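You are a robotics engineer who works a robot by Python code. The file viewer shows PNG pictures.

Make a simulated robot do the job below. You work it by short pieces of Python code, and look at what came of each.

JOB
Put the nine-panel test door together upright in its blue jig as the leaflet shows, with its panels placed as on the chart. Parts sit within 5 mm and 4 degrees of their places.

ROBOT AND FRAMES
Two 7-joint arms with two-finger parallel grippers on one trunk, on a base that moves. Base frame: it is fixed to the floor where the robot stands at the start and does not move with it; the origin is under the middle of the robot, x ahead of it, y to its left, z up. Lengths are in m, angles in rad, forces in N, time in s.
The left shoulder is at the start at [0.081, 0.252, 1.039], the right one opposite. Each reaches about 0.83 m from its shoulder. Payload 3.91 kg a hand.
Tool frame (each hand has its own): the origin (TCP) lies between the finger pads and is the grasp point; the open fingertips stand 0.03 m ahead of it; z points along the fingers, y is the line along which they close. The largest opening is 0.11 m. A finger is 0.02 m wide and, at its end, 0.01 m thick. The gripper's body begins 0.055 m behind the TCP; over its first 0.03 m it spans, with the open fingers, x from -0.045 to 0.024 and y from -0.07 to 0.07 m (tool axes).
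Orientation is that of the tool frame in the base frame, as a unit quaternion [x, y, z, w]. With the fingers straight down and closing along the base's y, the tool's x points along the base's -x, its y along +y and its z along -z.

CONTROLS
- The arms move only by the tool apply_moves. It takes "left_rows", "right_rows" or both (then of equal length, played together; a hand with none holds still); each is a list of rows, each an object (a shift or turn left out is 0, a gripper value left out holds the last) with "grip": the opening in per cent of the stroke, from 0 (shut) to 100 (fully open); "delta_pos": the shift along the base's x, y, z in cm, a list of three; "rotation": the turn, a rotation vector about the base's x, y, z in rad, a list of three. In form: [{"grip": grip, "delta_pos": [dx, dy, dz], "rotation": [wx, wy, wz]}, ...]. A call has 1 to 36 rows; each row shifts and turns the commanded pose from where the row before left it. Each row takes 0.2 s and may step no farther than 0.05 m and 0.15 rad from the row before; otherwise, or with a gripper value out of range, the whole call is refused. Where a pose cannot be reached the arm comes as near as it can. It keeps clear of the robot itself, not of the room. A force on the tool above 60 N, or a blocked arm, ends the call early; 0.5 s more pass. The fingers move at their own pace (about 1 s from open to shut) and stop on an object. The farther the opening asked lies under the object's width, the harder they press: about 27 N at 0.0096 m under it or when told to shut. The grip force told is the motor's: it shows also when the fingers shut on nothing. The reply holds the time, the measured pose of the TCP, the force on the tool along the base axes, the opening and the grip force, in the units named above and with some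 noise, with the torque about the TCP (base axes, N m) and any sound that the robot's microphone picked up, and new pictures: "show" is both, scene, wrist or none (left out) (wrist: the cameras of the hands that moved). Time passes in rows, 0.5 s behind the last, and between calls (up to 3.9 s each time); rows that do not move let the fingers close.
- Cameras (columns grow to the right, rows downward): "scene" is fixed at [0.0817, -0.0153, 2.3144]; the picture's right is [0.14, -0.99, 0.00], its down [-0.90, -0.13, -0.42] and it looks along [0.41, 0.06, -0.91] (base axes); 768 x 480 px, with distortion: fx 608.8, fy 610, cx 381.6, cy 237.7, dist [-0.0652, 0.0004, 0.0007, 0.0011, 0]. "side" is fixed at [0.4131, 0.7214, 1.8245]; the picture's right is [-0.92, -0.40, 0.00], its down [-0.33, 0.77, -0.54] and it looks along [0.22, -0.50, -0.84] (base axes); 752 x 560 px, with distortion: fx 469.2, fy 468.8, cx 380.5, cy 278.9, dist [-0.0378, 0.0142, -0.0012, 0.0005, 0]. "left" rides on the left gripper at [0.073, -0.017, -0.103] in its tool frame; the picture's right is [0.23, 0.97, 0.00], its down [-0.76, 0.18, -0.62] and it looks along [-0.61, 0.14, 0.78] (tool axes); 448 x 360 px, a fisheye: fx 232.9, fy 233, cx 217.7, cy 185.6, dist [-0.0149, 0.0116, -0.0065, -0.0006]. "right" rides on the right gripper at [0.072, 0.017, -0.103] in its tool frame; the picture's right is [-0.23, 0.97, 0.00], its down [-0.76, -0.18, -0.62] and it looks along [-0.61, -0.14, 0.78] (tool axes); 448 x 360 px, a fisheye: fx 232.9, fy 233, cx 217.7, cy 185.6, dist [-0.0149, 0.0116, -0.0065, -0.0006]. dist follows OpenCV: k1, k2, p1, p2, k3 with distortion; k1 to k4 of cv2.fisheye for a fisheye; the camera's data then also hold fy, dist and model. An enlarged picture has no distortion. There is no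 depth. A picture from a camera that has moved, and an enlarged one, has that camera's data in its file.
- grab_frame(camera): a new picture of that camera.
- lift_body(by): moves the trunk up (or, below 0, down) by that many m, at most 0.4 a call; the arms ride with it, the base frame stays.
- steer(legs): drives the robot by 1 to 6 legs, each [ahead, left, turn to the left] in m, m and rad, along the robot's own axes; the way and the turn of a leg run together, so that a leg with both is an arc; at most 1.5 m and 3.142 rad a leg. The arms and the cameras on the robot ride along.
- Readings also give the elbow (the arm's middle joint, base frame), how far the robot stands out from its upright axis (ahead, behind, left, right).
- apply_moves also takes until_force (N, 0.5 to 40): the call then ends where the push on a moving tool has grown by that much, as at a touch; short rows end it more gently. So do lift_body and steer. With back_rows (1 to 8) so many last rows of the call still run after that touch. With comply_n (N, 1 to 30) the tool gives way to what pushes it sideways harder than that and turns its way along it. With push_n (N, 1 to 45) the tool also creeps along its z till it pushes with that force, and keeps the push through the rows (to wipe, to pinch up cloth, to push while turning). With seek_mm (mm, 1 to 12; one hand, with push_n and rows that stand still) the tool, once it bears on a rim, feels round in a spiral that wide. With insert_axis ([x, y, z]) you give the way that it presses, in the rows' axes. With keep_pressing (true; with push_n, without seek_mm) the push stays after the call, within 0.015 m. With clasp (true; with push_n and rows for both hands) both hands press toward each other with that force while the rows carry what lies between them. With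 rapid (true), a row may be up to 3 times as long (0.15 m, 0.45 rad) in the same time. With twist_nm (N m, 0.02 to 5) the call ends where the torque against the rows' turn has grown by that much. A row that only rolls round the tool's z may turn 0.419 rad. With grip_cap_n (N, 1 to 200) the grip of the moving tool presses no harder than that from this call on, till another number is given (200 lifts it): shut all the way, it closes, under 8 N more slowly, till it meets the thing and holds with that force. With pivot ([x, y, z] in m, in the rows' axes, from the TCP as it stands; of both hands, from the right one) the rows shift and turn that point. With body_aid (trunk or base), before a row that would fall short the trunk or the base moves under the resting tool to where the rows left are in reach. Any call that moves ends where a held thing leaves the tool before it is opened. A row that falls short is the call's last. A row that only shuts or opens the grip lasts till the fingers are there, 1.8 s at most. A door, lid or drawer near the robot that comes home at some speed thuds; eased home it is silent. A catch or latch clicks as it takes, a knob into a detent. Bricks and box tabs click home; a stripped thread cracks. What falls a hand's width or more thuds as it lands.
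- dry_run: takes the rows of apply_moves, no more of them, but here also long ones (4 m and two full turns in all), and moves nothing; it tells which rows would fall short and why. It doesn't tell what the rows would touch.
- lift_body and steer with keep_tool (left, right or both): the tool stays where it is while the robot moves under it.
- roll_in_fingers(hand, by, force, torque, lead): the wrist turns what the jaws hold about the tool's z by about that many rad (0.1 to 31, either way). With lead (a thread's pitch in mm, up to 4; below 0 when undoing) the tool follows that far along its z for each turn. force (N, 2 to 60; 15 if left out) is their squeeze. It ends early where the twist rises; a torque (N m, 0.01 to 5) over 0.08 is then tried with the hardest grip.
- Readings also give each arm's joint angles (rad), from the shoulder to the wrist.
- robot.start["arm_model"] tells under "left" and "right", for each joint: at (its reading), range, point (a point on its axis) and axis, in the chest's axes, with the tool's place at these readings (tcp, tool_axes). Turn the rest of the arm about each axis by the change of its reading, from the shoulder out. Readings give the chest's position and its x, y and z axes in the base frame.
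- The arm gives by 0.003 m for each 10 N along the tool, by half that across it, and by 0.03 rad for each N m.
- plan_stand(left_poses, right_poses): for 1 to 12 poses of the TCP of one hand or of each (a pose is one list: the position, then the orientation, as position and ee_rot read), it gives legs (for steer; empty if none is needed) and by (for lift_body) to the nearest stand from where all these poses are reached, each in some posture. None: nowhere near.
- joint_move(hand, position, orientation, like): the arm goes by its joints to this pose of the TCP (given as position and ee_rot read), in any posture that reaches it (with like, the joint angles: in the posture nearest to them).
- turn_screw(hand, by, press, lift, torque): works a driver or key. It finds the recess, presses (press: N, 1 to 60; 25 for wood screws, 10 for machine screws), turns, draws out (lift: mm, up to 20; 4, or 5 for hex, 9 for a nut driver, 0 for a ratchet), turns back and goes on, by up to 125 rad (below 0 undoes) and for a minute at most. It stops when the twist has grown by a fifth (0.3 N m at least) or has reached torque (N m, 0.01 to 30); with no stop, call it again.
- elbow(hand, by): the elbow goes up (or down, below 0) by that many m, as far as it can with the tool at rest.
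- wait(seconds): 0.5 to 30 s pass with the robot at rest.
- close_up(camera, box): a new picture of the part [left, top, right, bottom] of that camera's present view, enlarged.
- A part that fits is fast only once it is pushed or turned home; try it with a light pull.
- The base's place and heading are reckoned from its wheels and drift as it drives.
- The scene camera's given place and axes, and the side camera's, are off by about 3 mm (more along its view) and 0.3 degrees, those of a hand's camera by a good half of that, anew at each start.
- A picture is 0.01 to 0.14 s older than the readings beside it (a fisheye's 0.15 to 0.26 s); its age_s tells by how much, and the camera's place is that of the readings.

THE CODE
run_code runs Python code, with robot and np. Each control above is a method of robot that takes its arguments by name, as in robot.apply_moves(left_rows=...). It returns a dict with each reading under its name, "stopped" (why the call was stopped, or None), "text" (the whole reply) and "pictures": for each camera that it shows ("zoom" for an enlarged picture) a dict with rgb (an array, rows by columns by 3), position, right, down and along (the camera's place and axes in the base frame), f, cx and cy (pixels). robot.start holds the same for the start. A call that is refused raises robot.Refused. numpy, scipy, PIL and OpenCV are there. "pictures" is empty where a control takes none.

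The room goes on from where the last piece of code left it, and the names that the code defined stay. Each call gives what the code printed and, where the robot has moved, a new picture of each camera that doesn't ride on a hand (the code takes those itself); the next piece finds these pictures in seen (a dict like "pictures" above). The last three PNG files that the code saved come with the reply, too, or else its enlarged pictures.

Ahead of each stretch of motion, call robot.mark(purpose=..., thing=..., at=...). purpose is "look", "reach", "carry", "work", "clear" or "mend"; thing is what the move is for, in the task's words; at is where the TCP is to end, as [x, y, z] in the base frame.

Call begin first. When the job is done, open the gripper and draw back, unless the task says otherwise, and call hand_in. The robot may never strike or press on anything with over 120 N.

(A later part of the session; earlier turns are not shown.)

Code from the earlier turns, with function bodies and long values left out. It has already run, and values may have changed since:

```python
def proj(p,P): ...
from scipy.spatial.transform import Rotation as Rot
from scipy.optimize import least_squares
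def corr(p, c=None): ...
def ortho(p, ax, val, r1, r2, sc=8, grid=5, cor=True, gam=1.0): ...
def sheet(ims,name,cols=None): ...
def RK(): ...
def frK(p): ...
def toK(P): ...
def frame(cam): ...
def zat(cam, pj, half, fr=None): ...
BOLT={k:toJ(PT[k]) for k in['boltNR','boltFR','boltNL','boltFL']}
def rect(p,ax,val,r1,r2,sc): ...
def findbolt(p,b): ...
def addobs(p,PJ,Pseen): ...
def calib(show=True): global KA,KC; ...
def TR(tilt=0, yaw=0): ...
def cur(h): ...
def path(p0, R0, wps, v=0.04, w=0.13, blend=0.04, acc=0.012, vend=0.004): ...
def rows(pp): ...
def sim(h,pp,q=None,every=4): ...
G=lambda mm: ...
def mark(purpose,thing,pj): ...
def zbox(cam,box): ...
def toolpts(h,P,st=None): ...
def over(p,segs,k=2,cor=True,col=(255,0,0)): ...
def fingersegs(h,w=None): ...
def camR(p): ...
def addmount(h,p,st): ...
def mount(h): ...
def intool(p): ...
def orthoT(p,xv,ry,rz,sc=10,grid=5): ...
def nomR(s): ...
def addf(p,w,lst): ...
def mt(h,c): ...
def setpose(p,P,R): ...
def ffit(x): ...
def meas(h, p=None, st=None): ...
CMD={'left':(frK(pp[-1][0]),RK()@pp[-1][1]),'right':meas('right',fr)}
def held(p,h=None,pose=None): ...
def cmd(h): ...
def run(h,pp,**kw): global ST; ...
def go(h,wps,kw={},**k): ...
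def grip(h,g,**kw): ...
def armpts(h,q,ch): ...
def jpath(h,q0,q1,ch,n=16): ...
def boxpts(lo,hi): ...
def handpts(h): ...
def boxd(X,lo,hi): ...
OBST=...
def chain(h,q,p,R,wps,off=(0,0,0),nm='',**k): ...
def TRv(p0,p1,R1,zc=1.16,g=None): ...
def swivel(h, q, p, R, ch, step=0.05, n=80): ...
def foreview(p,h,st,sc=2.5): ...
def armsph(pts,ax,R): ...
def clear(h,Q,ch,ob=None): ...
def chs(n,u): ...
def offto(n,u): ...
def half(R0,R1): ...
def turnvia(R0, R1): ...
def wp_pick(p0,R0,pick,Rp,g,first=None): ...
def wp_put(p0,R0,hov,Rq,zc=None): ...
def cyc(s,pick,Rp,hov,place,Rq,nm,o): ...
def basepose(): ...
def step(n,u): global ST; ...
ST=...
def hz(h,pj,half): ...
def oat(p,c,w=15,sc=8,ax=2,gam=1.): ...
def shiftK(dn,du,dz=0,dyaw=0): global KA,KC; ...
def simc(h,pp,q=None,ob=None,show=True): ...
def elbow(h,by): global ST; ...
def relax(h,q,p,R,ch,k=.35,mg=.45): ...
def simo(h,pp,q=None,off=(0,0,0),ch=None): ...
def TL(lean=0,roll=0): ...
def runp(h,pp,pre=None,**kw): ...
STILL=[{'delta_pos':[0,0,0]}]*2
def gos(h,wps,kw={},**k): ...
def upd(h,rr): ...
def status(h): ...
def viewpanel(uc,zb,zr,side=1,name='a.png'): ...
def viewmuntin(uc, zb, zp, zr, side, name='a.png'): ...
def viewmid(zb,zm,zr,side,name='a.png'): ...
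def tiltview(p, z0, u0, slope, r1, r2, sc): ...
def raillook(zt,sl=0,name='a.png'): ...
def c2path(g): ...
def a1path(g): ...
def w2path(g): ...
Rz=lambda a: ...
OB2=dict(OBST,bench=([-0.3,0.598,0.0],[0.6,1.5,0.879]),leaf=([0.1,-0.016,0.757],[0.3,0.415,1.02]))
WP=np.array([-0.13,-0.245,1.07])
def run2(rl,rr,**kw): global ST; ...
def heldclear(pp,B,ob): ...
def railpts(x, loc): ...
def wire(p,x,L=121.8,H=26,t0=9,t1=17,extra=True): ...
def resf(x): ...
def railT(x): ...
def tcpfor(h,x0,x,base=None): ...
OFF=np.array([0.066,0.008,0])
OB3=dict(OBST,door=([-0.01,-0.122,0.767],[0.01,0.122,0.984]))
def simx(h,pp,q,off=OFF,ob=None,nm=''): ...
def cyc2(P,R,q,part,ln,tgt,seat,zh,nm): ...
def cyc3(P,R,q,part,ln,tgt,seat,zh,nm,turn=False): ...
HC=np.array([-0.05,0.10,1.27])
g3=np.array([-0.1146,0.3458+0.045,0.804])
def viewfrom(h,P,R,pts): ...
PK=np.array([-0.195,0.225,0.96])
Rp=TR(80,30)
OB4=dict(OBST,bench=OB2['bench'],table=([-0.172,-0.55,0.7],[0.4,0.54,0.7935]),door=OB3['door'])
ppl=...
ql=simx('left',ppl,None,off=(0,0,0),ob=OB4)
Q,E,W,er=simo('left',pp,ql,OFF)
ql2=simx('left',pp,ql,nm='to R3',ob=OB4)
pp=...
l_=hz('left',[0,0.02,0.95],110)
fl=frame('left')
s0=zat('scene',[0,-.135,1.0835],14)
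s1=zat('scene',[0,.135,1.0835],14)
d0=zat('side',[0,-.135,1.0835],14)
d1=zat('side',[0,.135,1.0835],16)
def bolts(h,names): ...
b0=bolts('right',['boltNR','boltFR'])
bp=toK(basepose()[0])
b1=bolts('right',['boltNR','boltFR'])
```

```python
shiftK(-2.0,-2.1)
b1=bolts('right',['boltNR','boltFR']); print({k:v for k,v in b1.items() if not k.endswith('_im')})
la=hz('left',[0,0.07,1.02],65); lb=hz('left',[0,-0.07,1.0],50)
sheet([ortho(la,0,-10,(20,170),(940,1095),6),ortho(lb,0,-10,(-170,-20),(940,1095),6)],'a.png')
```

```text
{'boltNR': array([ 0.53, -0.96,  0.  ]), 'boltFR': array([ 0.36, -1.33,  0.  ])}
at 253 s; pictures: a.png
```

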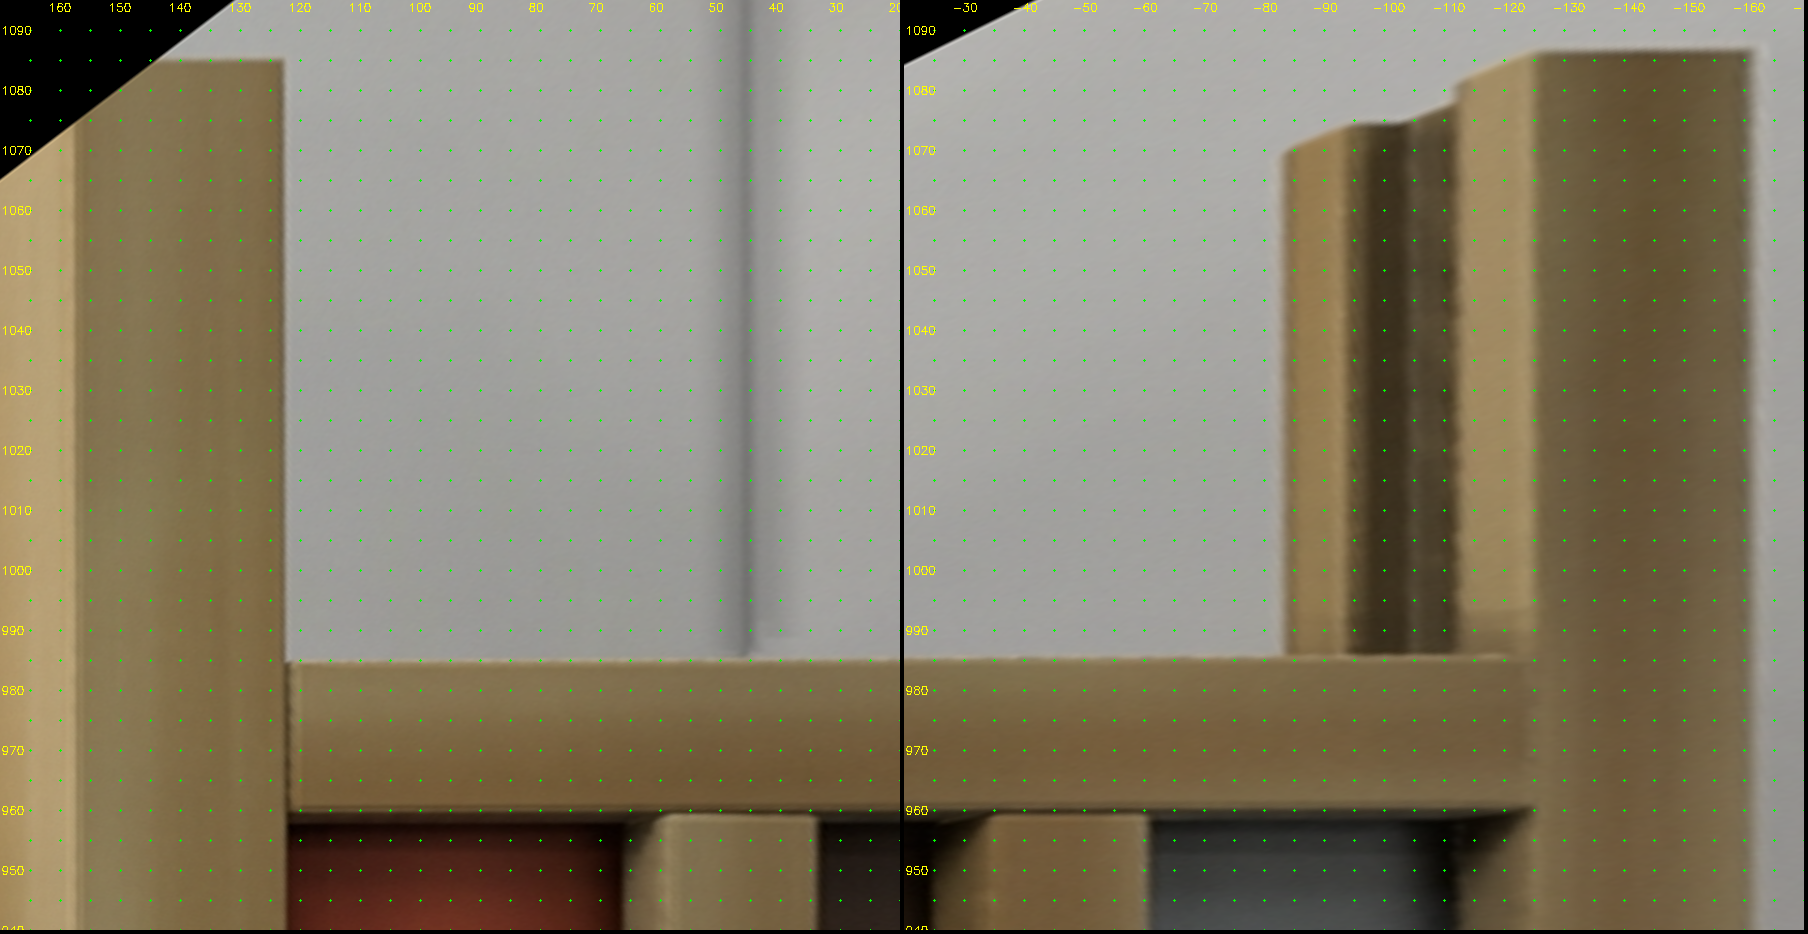

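```python
app=np.array([[122.5,1085],[122.2,985],[157.5,1020],[-161.7,1086.6],[-161.3,985.7],[-125.3,1086.3],[-124.5,985.7]])
tru=np.array([[123.6,1083.3],[123.6,984.3],[158.5,1019],[-156.8,1083.3],[-156.8,984.3],[-122.2,1083.3],[-122.2,984.3]])
to3=lambda A: np.c_[np.full(len(A),-10.),A]/1000
fl=frame('left'); uv0=proj(corr(held(fl)),frK(to3(app))); P0,R0_=CMD['left']; LC_OLD=CMD['left']
def pos_(x): return P0+RK()@x[:3]/1000,Rot.from_rotvec(RK()@x[3:]/1000).as_matrix()@R0_
rs_=least_squares(lambda x: np.r_[(proj(corr(held(fl,'left',pos_(x))),frK(to3(tru)))-uv0).ravel()/0.3,x[:3]/2.5,x[3:]/3],np.zeros(6)); print(rs_.x.round(1),rs_.fun.round(1))
CMD['left']=pos_(rs_.x)
w3=np.array([-0.005,-0.280-0.002+0.001,0.885]); LN=4
pp=path(*cmd('right'),[([-0.012,-0.279,0.96],TL(LN,178),None),(w3,TL(LN,180),None)],v=0.04,blend=0.05)
simc('right',pp)
mark('reach','walnut panel for the top row (right)',w3-[0,0,.042])
run('right',rows(pp)+STILL[:1])
p=hz('right',[-0.005,-0.29,0.843],70)
sheet([ortho(p,2,843,(-332,-232),(-25,15),9,gam=.7),p['rgb']],'a.png',2)
```

```text
[ 1.4 -0.2  0.1  2.8  0.7  0.6] [-0.  -0.1  0.   0.4  0.1  0.1  0.6 -0.4  0.2  0.6 -0.1 -0.9 -0.8 -0.1  0.5 -0.1  0.1  0.9  0.2  0.2]
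  n 8 q [ 1.7   1.14 -2.01  1.82 -1.79  1.14  2.32] elb [-0.23 -0.42  1.22] err 0.000 {'stL': (336, 300), 'stR': (55, 32), 'wall': (46, 176)} end {'stL': (336, 347), 'stR': (55, 66), 'wall': (69, 176)}
!! far off, planned [-0.005 -0.281  0.885]
time_s: 254.7
left_position: [0.4413, 0.2806, 0.9629]
left_ee_rot: [0.279, 0.714, -0.233, 0.599]
left_wrist_force: [0.5, -0.4, 0.0]
left_wrist_torque: [0.01, 0.03, 0.02]
left_gripper_width: 0.1097
left_grip_force: 0.0
left_joint angles: [0.18, 1.072, -0.867, 2.342, -0.415, -0.044, 1.019]
left_elbow: [0.0818, 0.6059, 1.0649]
right_position: [0.7116, -0.1695, 0.8886]
right_ee_rot: [0.806, -0.591, 0.025, 0.024]
right_wrist_force: [-0.3, 0.6, 0.5]
right_wrist_torque: [0.03, -0.02, 0.01]
right_gripper_width: 0.032
right_grip_force: 0.1
right_joint angles: [1.73, 1.117, -2.053, 1.805, -1.768, 1.131, 2.318]
right_elbow: [0.5457, -0.3704, 1.228]
right joints allow a turn about the tool's z of: [0.698, -5.236]
trunk travel left (down, up): [-0.499, 0.016]
robot x, y, heading: [0.2059, 0.0848, 0.304]
stands out: [0.462, 0.28, 0.607, 0.614]
chest position: [0.2028, 0.0874, 1.2499]
chest axes: [[0.9375, 0.2915, -0.1903], [-0.2969, 0.9549, 0.0], [0.1817, 0.0565, 0.9817]]
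    meas-cmd mm [ 0.6 -0.  -0.4] mrad [1.1 1.5 0.3] cmd [  -0.7 -276.1  885.6] 
right t 254.7 F [-0.1  0.7  0.5] mean None T [ 0.02 -0.03  0.01] w 0.032 0.1 q [1.73, 1.117, -2.053, 1.805, -1.768, 1.131, 2.318] elb [-0.218 -0.419  1.225]
at 255 s; pictures: scene, side, a.png
```

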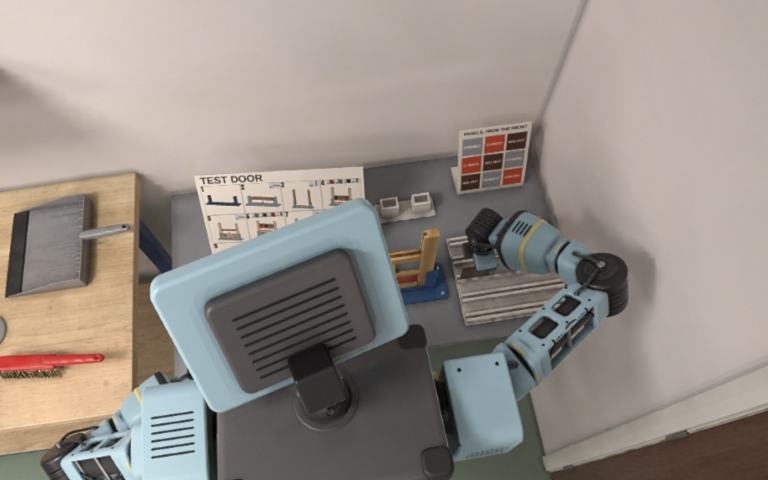

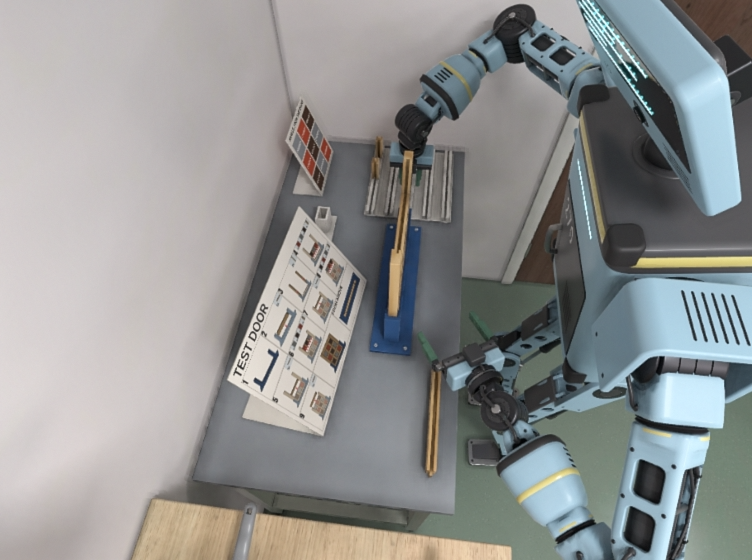

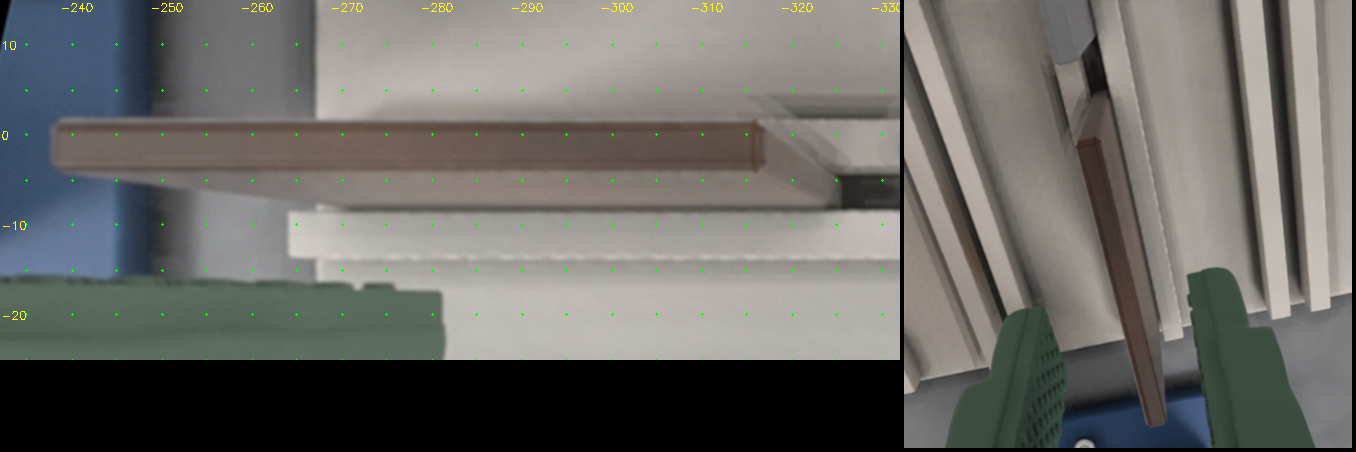

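```python
MO={'right':RK()@np.array([4.0,4.8,0.4])/1000,'left':RK()@np.array([0.9,1.3,-1.2])/1000}
meas0=meas
def meas(h,p=None,st=None):
    P,R=meas0(h,p,st); return P-MO[h],R
CMD['right']=(frK(w3),RK()@TL(LN,180))
p=hz('right',[-0.005,-0.29,0.843],70)
im=ortho(p,2,843,(-332,-232),(-25,15),9,gam=.7); sheet([im],'a.png')
g=np.array([-0.0053,-0.2815,0.843])
PB=lambda g,c,R: (boxpts([-.003,-.04,-.08],[.003,.04,0])+np.array(c)-g)@R
B=PB(g,[g[0],-0.2824,0.843],TL(LN,180))
hov=np.array([0.0,-0.0775,1.073])
pp=path(g,TL(LN,180),[(g+[0,0,.07],None,None),([-0.002,-0.265,1.19],None,None),([0,-0.066,1.19],None,None),([0,-0.070,1.11],None,None),(hov,None,None)],v=0.045,blend=0.05)
q=simc('right',path(*cmd('right'),[(g,None,None)])); simc('right',pp,q); print(heldclear(pp,B,OB3)); print([(p[0]*1000).round(0).tolist() for p in pp])
```

```text
n 3 q [ 1.61  1.09 -2.03  1.74 -1.83  1.05  2.32] elb [-0.22 -0.42  1.2 ] err 0.000 {'stL': (336, 347), 'stR': (55, 66), 'wall': (70, 176)} end {'stL': (337, 347), 'stR': (56, 66), 'wall': (77, 176)}
  n 17 q [ 2.15  0.72 -1.99  2.   -1.39  1.38  2.77] elb [-0.14 -0.33  1.33] err 0.000 {'stL': (186, 156), 'stR': (56, 51), 'wall': (59, 176)} end {'stL': (186, 156), 'stR': (96, 51), 'wall': (158, 380)}
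{'stL': 151, 'stR': 3, 'wall': 228, 'door': 9}
[[-5.0, -282.0, 843.0], [-5.0, -282.0, 856.0], [-5.0, -281.0, 885.0], [-5.0, -280.0, 928.0], [-5.0, -278.0, 972.0], [-4.0, -275.0, 1016.0], [-4.0, -273.0, 1060.0], [-3.0, -270.0, 1104.0], [-3.0, -267.0, 1148.0], [-2.0, -245.0, 1184.0], [-1.0, -202.0, 1190.0], [-1.0, -158.0, 1190.0], [-0.0, -114.0, 1190.0], [-0.0, -74.0, 1177.0], [0.0, -69.0, 1136.0], [0.0, -72.0, 1103.0], [0.0, -76.0, 1082.0], [0.0, -78.0, 1073.0]]
at 255 s; pictures: a.png
```

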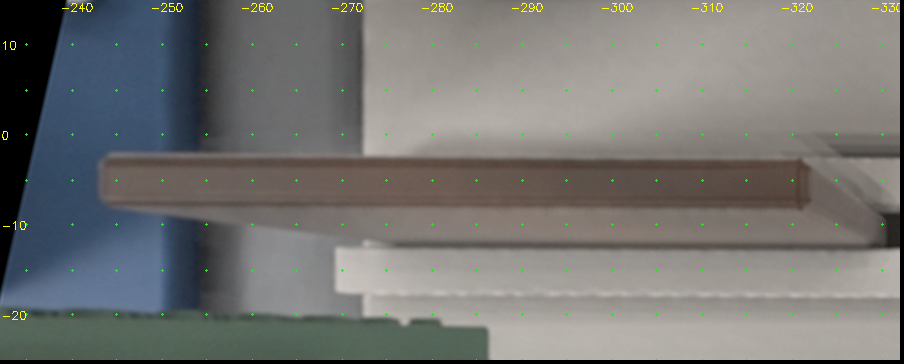

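```python
g=np.array([-0.0051,-0.2816,0.843])
go('right',[(g,None,None)],v=0.025)
grip('right',0)
assert 0.003<ST['right_gripper_width']<0.007
pp=path(g,TL(LN,180),[(g+[0,0,.07],None,None),([-0.002,-0.265,1.19],None,None),([0,-0.064,1.19],None,None),([0,-0.069,1.11],None,None),(hov,None,None)],v=0.045,blend=0.05)
mark('carry','walnut panel for the top row (right)',[0,-0.092,1.054])
run('right',rows(pp)+STILL)
p=hz('right',[0,-0.118,1.03],75); p2=hz('right',[0,-0.09,0.99],60); l_=hz('left',[0,-0.08,1.02],50)
sheet([ortho(p2,2,984.5,(-135,-55),(-16,16),9,gam=.7),ortho(p2,2,994,(-135,-55),(-16,16),9,gam=.7),ortho(p,2,1083.5,(-165,-85),(-16,16),9,gam=.7),ortho(p,2,1073,(-165,-85),(-16,16),9,gam=.7),ortho(l_,0,-3,(-140,-20),(975,1090),5),p['rgb']],'a.png',2)
```

```text
meas-cmd mm [-0.6 -0.7 -1.6] mrad [1.1 9.1 5.5] cmd [  -5.1 -281.6  843. ] 
right t 255.7 F [-1.   0.  -0.1] mean None T [-0.01 -0.04  0.01] w 0.032 0.0 q [1.658, 1.061, -2.096, 1.726, -1.796, 1.026, 2.327] elb [-0.207 -0.41   1.208]
    meas-cmd mm [-0.5 -0.7 -1.7] mrad [1.1 9.1 5.5] cmd [  -5.1 -281.6  843. ] 
right t 256.4 F [0.9 0.1 0.2] mean [0.25, 0.07, -0.06] T [-0.01 -0.01 -0.04] w 0.0051 26.9 q [1.656, 1.063, -2.094, 1.728, -1.798, 1.026, 2.328] elb [-0.207 -0.41   1.208]
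    meas-cmd mm [-1.2 -1.2  0.4] mrad [1.1 9.1 5.5] cmd [  -0.   -77.5 1073. ] 
right t 260.5 F [-0.1 -0.5 -0.6] mean [0.22, -0.03, -0.07] T [ 0.06 -0.01 -0.01] w 0.0051 26.9 q [2.046, 0.733, -1.855, 1.983, -1.431, 1.473, 2.775] elb [-0.133 -0.333  1.311]
at 261 s; pictures: scene, side, a.png
```

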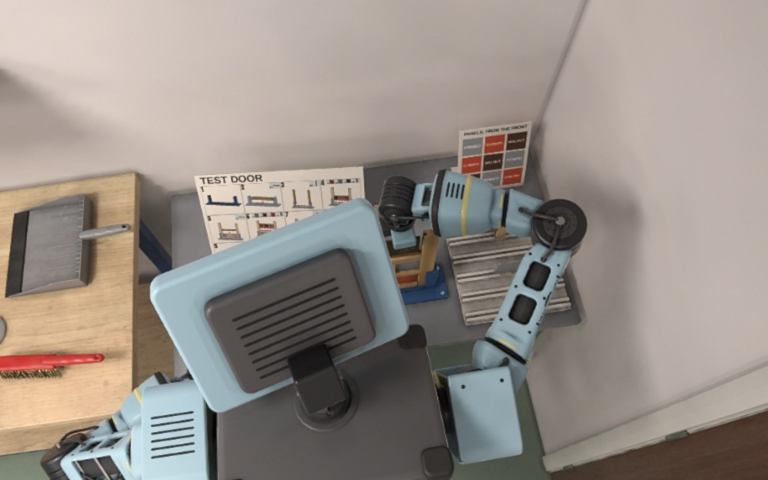

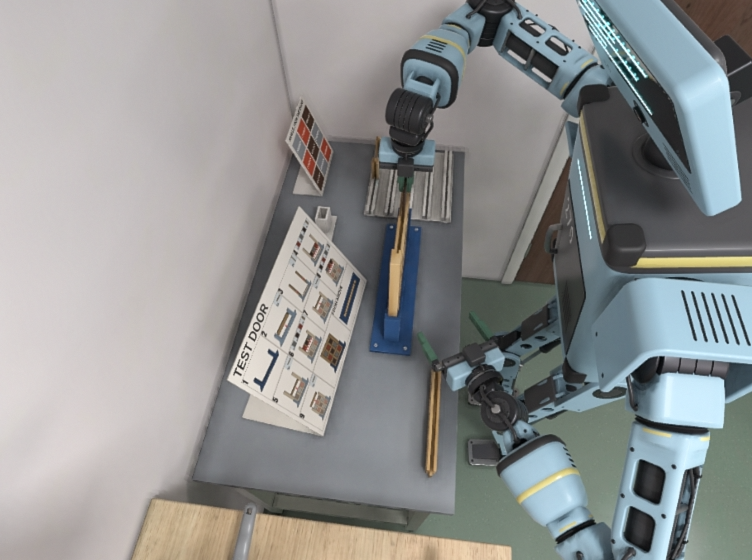

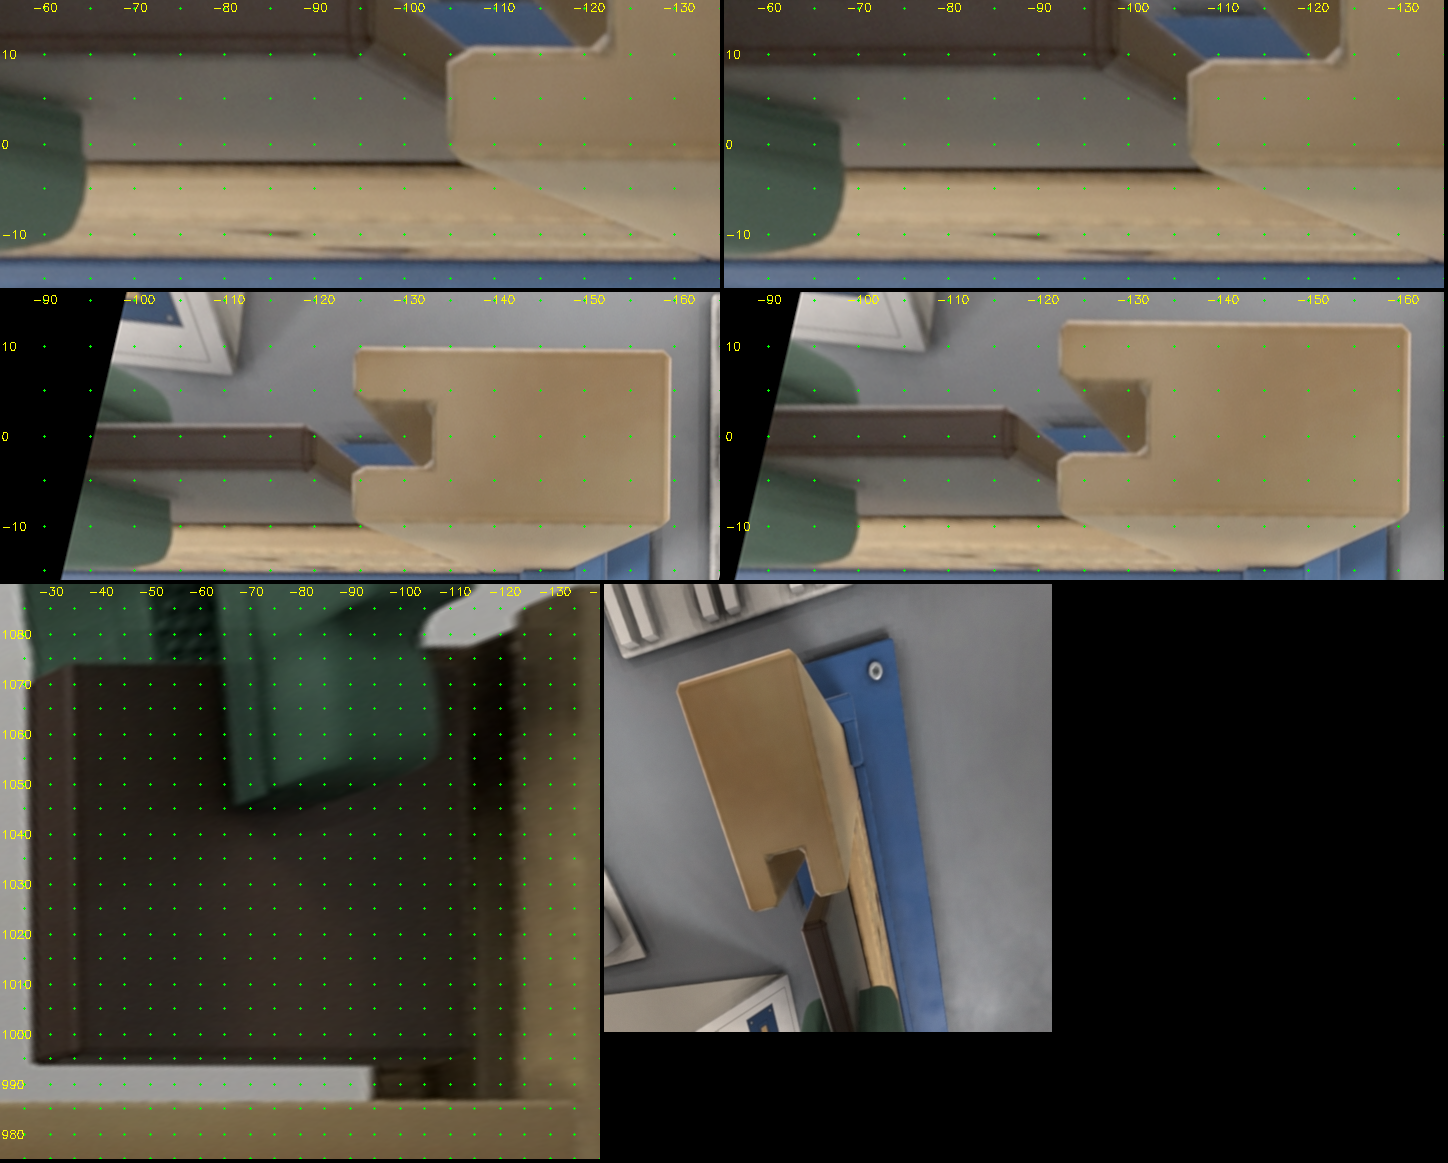

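```python
go('right',[([0.0,-0.0775,1.0568],None,None),([0.0,-0.0917,1.0568],None,None),([0.0,-0.0917,1.0515],None,None)],kw=dict(until_force=4),v=0.008,blend=0.002,acc=0.003,vend=0.002)
p=hz('right',[0,-0.118,1.04],75); l_=hz('left',[0,-0.08,1.02],50)
sheet([ortho(p,2,1056,(-165,-85),(-16,16),9,gam=.7),ortho(l_,0,-3,(-140,-20),(975,1090),5)],'a.png',2)
```

```text
!! stopped: stopped in row 6 (right hand): the force on the tool changed by as much as was asked; the commanded pose now l of 6
   row fraction 0.58 row mm [ 0.   0.  -3.1]
    meas-cmd mm [-0.3  1.   0.2] mrad [1.1 9.1 5.5] cmd [  -0.   -91.7 1052.8] 
right t 262.8 F [1.1 0.6 0.8] mean None T [-0.   -0.04 -0.02] w 0.0051 27.4 q [2.026, 0.763, -1.899, 1.99, -1.471, 1.431, 2.752] elb [-0.137 -0.344  1.303]
at 263 s; pictures: scene, side, a.png
```

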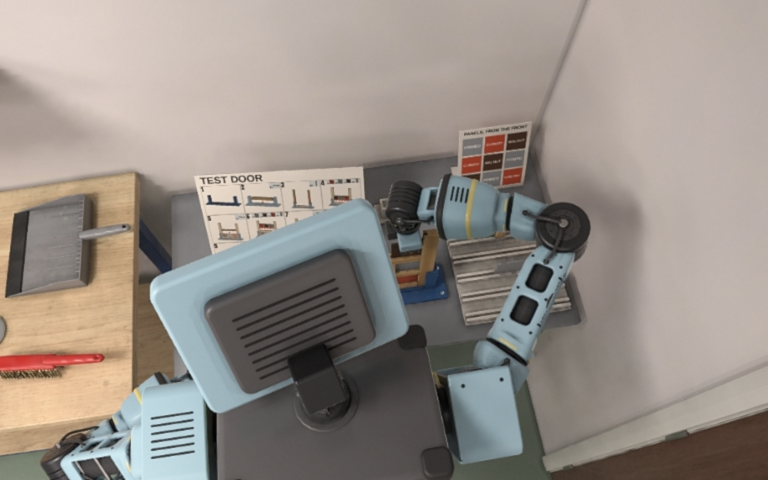

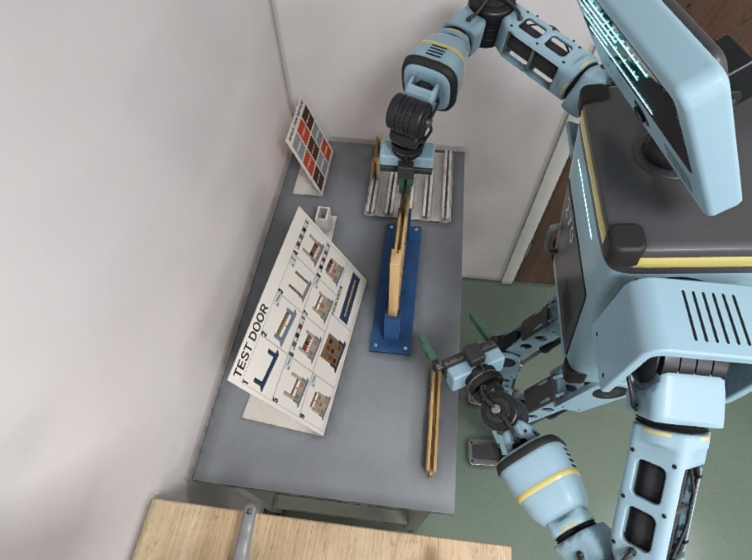

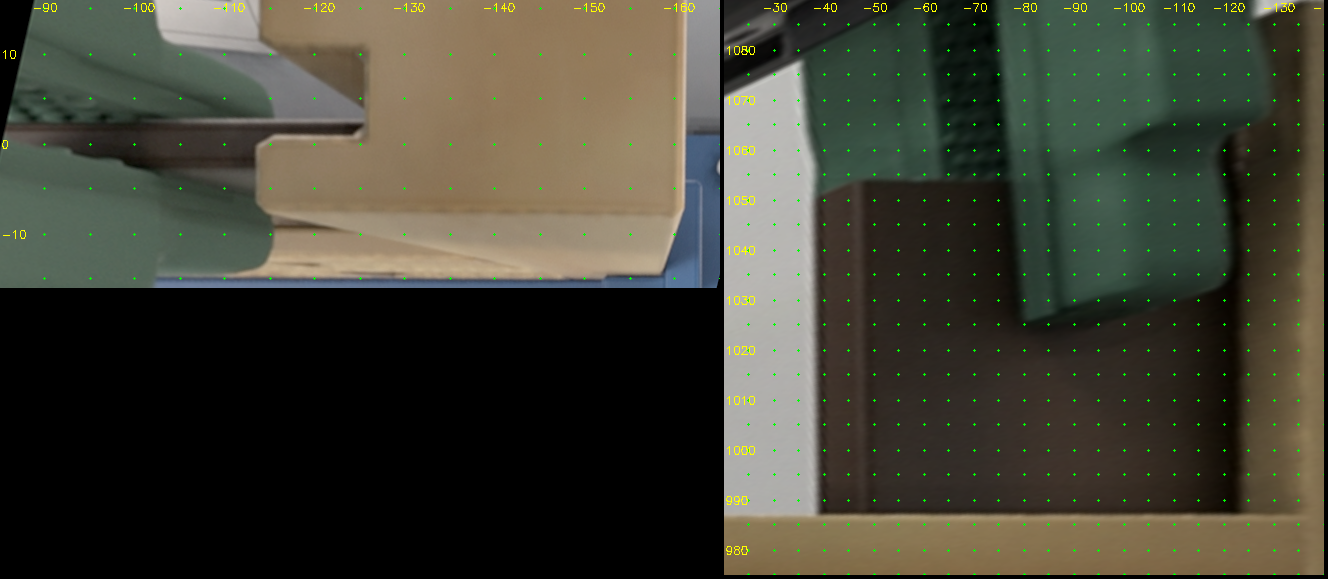

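```python
LN=15
a3=np.array([0.105-0.0005,-0.4703+0.012*np.tan(np.radians(LN)),0.885])
P,R=cmd('right')
pp=path(P,R,[([0,-0.0917,1.14],TL(4,178),None),([0.01,-0.23,1.14],TL(8,115),G(38)),([0.07,-0.41,1.04],TL(14,35),None),(a3+[0,0,.06],TL(LN,0),None),(a3,None,None)],v=0.045,w=0.145,blend=0.03)
FB=np.vstack([boxpts([-.014,s*0.016,-.055],[.014,s*0.034,.03]) for s in(1,-1)])
simc('right',pp); print(heldclear(pp[3:],FB,OBST)); print([(p[0]*1000).round(0).tolist() for p in pp[:8]])
assert heldclear(pp[3:],FB,OBST)['stR']>=12
mark('reach','muntin for the top row (right)',a3-[0,0,.04])
run('right',[{'grip':G(32)}]+rows(pp)+STILL[:1])
p=hz('right',[0.105,-0.4703,0.842],45); l_=hz('left',[0,-0.08,1.02],50)
sheet([oat(p,[0.105,-0.4703,0.842],25,9),p['rgb'],ortho(l_,0,-3,(-140,-20),(975,1090),5)],'a.png')
```

```text
n 28 q [ 1.62  0.93 -1.98  0.94 -1.61  1.11 -1.47] elb [-0.17 -0.38  1.2 ] err 0.000 {'stL': (187, 166), 'stR': (72, 27), 'wall': (66, 54)} end {'stL': (472, 467), 'stR': (193, 199), 'wall': (69, 54)}
{'stL': 210, 'stR': 21, 'wall': 62}
[[-0.0, -92.0, 1053.0], [-0.0, -92.0, 1065.0], [-0.0, -92.0, 1095.0], [1.0, -100.0, 1133.0], [1.0, -112.0, 1139.0], [3.0, -128.0, 1140.0], [4.0, -146.0, 1140.0], [5.0, -164.0, 1140.0]]
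    meas-cmd mm [-1.9 -0.  -0.9] mrad [ 1.8 -1.8  4.2] cmd [ 104.5 -467.1  885. ] 
right t 269.4 F [0.3 0.4 0. ] mean None T [ 0.03  0.01 -0.02] w 0.0382 0.1 q [1.616, 0.915, -1.984, 0.937, -1.604, 1.108, -1.463] elb [-0.168 -0.38   1.202]
at 269 s; pictures: scene, side, a.png
```

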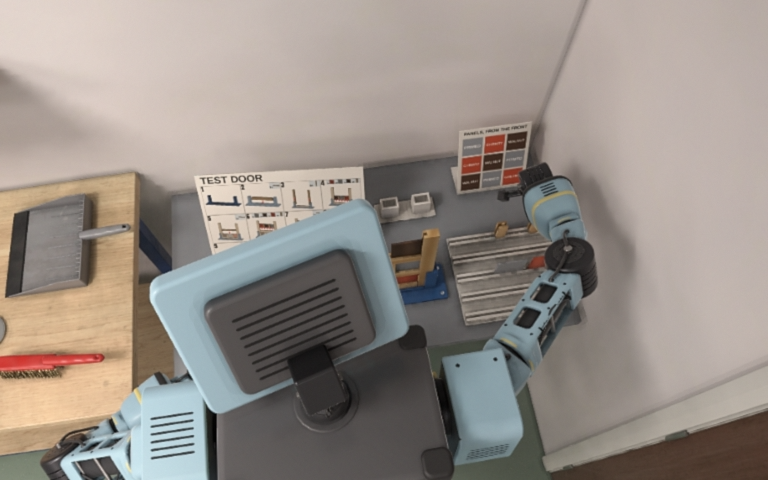

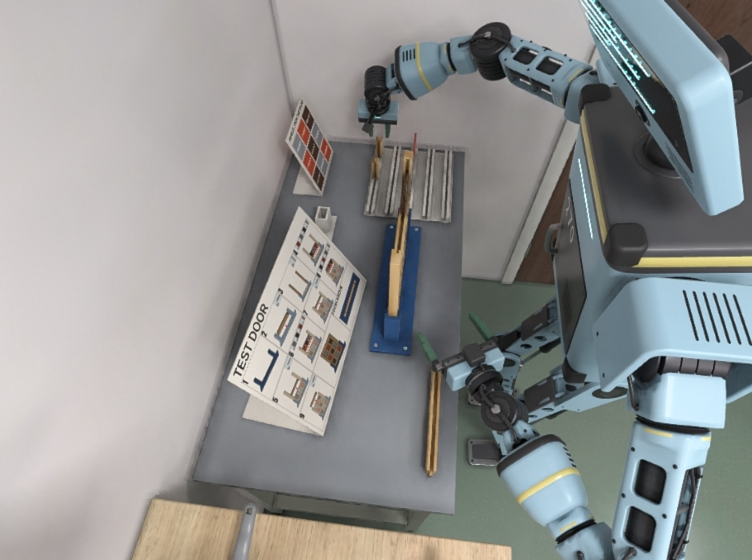

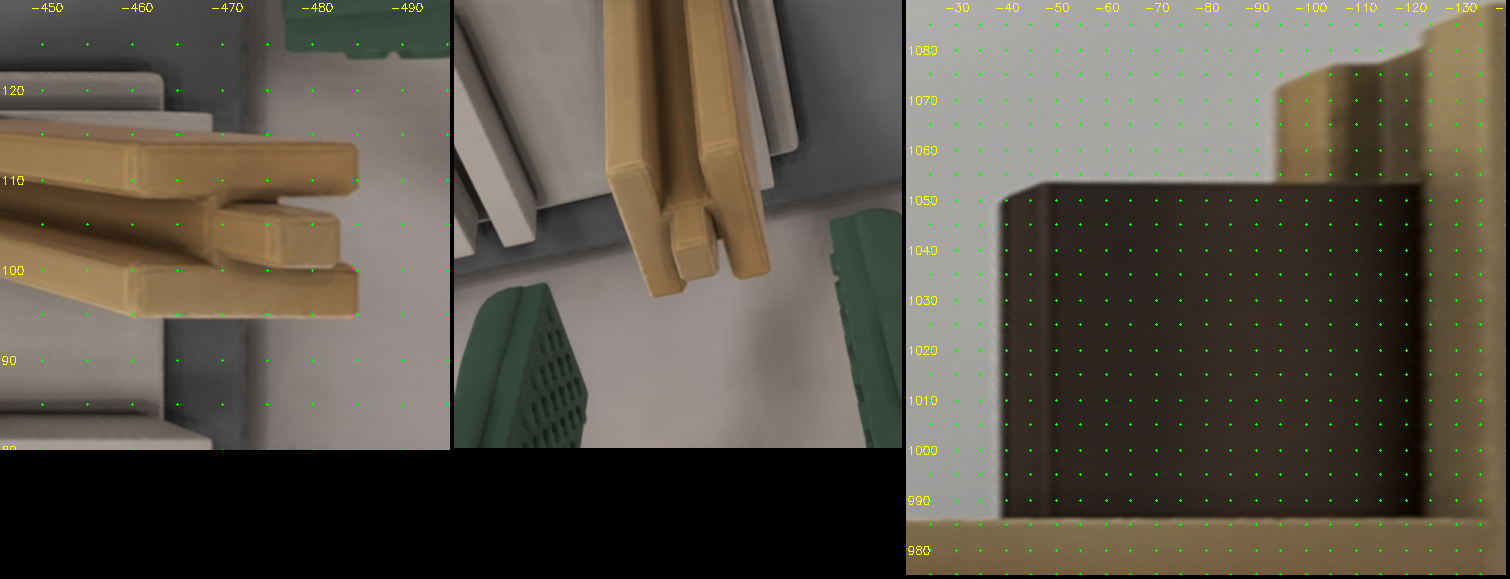

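```python
g=np.array([0.1045,-0.4691,0.845]); Rg=TL(LN,0)
go('right',[(g,None,None)],v=0.025)
grip('right',0)
assert 0.016<ST['right_gripper_width']<0.022
MB=lambda g,c,R: (boxpts([-.01,-.013,-.072],[.01,.013,.008])+np.array(c)-g)@R
B=MB(g,[g[0],-0.4723,0.842],Rg)
hov=np.array([-0.0005,-0.041,1.134])
pp=path(g,Rg,[(g+[0,0,.06],None,None),([0.01,-0.27,1.19],None,None),([-0.0005,-0.041,1.19],None,None),(hov,None,None)],v=0.045,blend=0.04)
OB5=dict(OB3,top=([-0.003,-0.122,0.98],[0.003,-0.05,1.056]),a2=([0.095,-0.39,0.76],[0.115,-0.36,0.85]))
simc('right',pp); hc=heldclear(pp,B,OB5); print(hc); assert hc['stR']>20
mark('carry','muntin for the top row (right)',[0,-0.044,1.05])
run('right',rows(pp)+STILL)
viewmuntin(-44,1067.5,1054.5,984.3,1)
```

```text
meas-cmd mm [-1.4  0.2  0.2] mrad [ 2.  -2.   2.6] cmd [ 104.5 -469.1  845. ] 
right t 270.3 F [-0.3  0.1 -0.1] mean None T [ 0.03 -0.02  0.04] w 0.0382 0.0 q [1.515, 0.853, -1.965, 0.815, -1.573, 1.04, -1.504] elb [-0.16  -0.363  1.175]
    meas-cmd mm [-1.4  0.2  0.2] mrad [ 2.  -2.   2.6] cmd [ 104.5 -469.1  845. ] 
right t 270.8 F [ 1.2 -0.7 -0.5] mean [-0.05, -0.42, -0.08] T [0.03 0.06 0.01] w 0.0196 27.1 q [1.515, 0.853, -1.965, 0.815, -1.573, 1.04, -1.504] elb [-0.16  -0.363  1.175]
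  n 18 q [ 2.3   0.49 -2.01  1.9  -1.24  1.53 -0.31] elb [-0.12 -0.27  1.39] err 0.000 {'stL': (181, 120), 'stR': (160, 96), 'wall': (68, 52)} end {'stL': (181, 120), 'stR': (176, 125), 'wall': (222, 480)}
{'stL': 153, 'stR': 30, 'wall': 65, 'door': 74, 'top': 7, 'a2': 47}
    meas-cmd mm [-2.1  1.   0. ] mrad [ 2.  -2.   2.6] cmd [  -0.5  -41.  1134. ] 
right t 274.9 F [-0.7 -0.3 -0.8] mean [0.03, 0.28, -0.18] T [-0.02  0.01 -0.01] w 0.0196 27.4 q [2.122, 0.531, -1.787, 1.888, -1.351, 1.702, -0.265] elb [-0.108 -0.278  1.346]
at 275 s; pictures: scene, side, a.png
```

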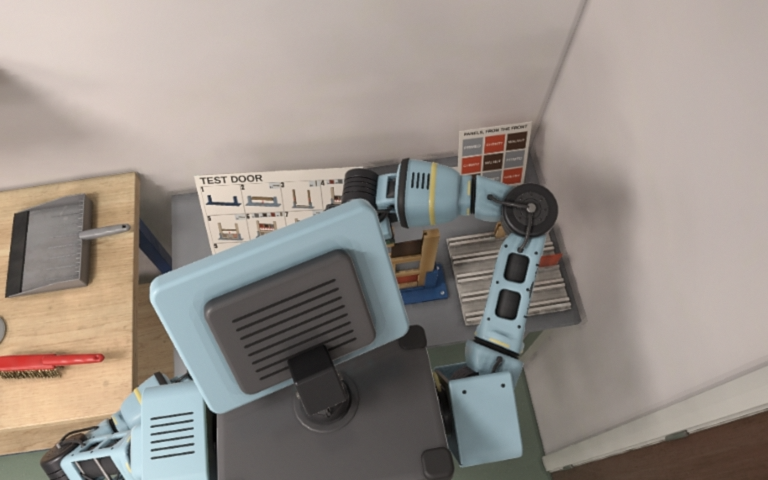

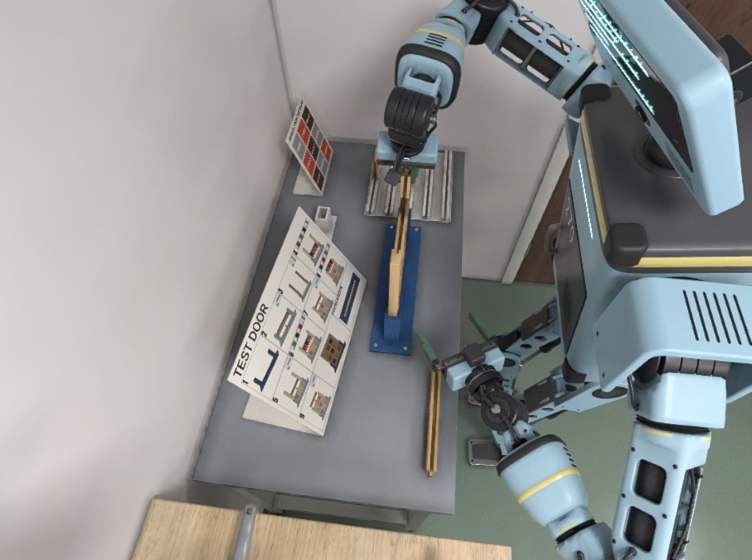

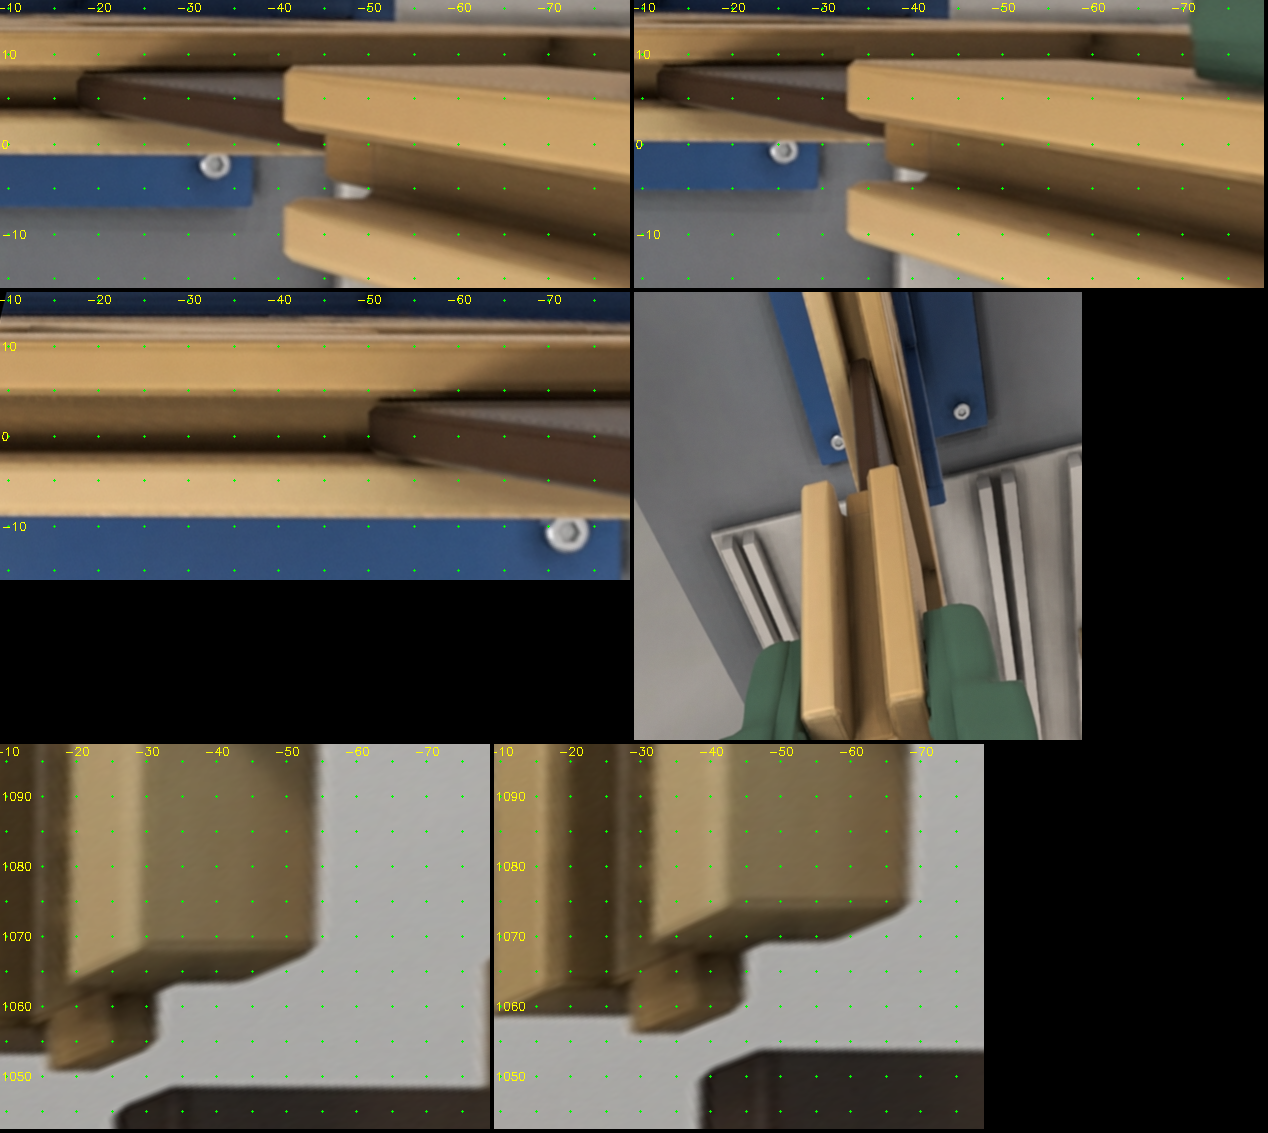

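```python
go('right',[([0.0008,-0.0432,1.129],None,None),([0.0008,-0.0435,1.062],None,None),([0.0008,-0.0450,1.0545],None,None),([0.0008,-0.0450,1.048],None,None)],kw=dict(until_force=4),v=0.012,blend=0.003,acc=0.003,vend=0.002)
l_=hz('left',[0,-0.046,1.0],60); p=hz('right',[0,-0.046,0.99],50)
sheet([ortho(l_,0,-10,(-100,10),(940,1075),6),ortho(p,2,984.3,(-70,0),(-16,16),9)],'a.png',2)
```

```text
!! stopped: stopped in row 10 (right hand): the force on the tool changed by as much as was asked; the commanded pose now  of 10
   row fraction 0.17 row mm [ 0.   0.  -3.3]
    meas-cmd mm [-0.2 -0.1 -0.9] mrad [ 0.8 -0.4  2.4] cmd [   0.8  -45.  1050.7] 
right t 279.2 F [-0.3  0.4  1.2] mean None T [-0.03  0.04  0.03] w 0.0196 27.3 q [2.004, 0.529, -1.885, 1.915, -1.497, 1.576, -0.229] elb [-0.095 -0.279  1.306]
at 279 s; pictures: scene, side, a.png
```

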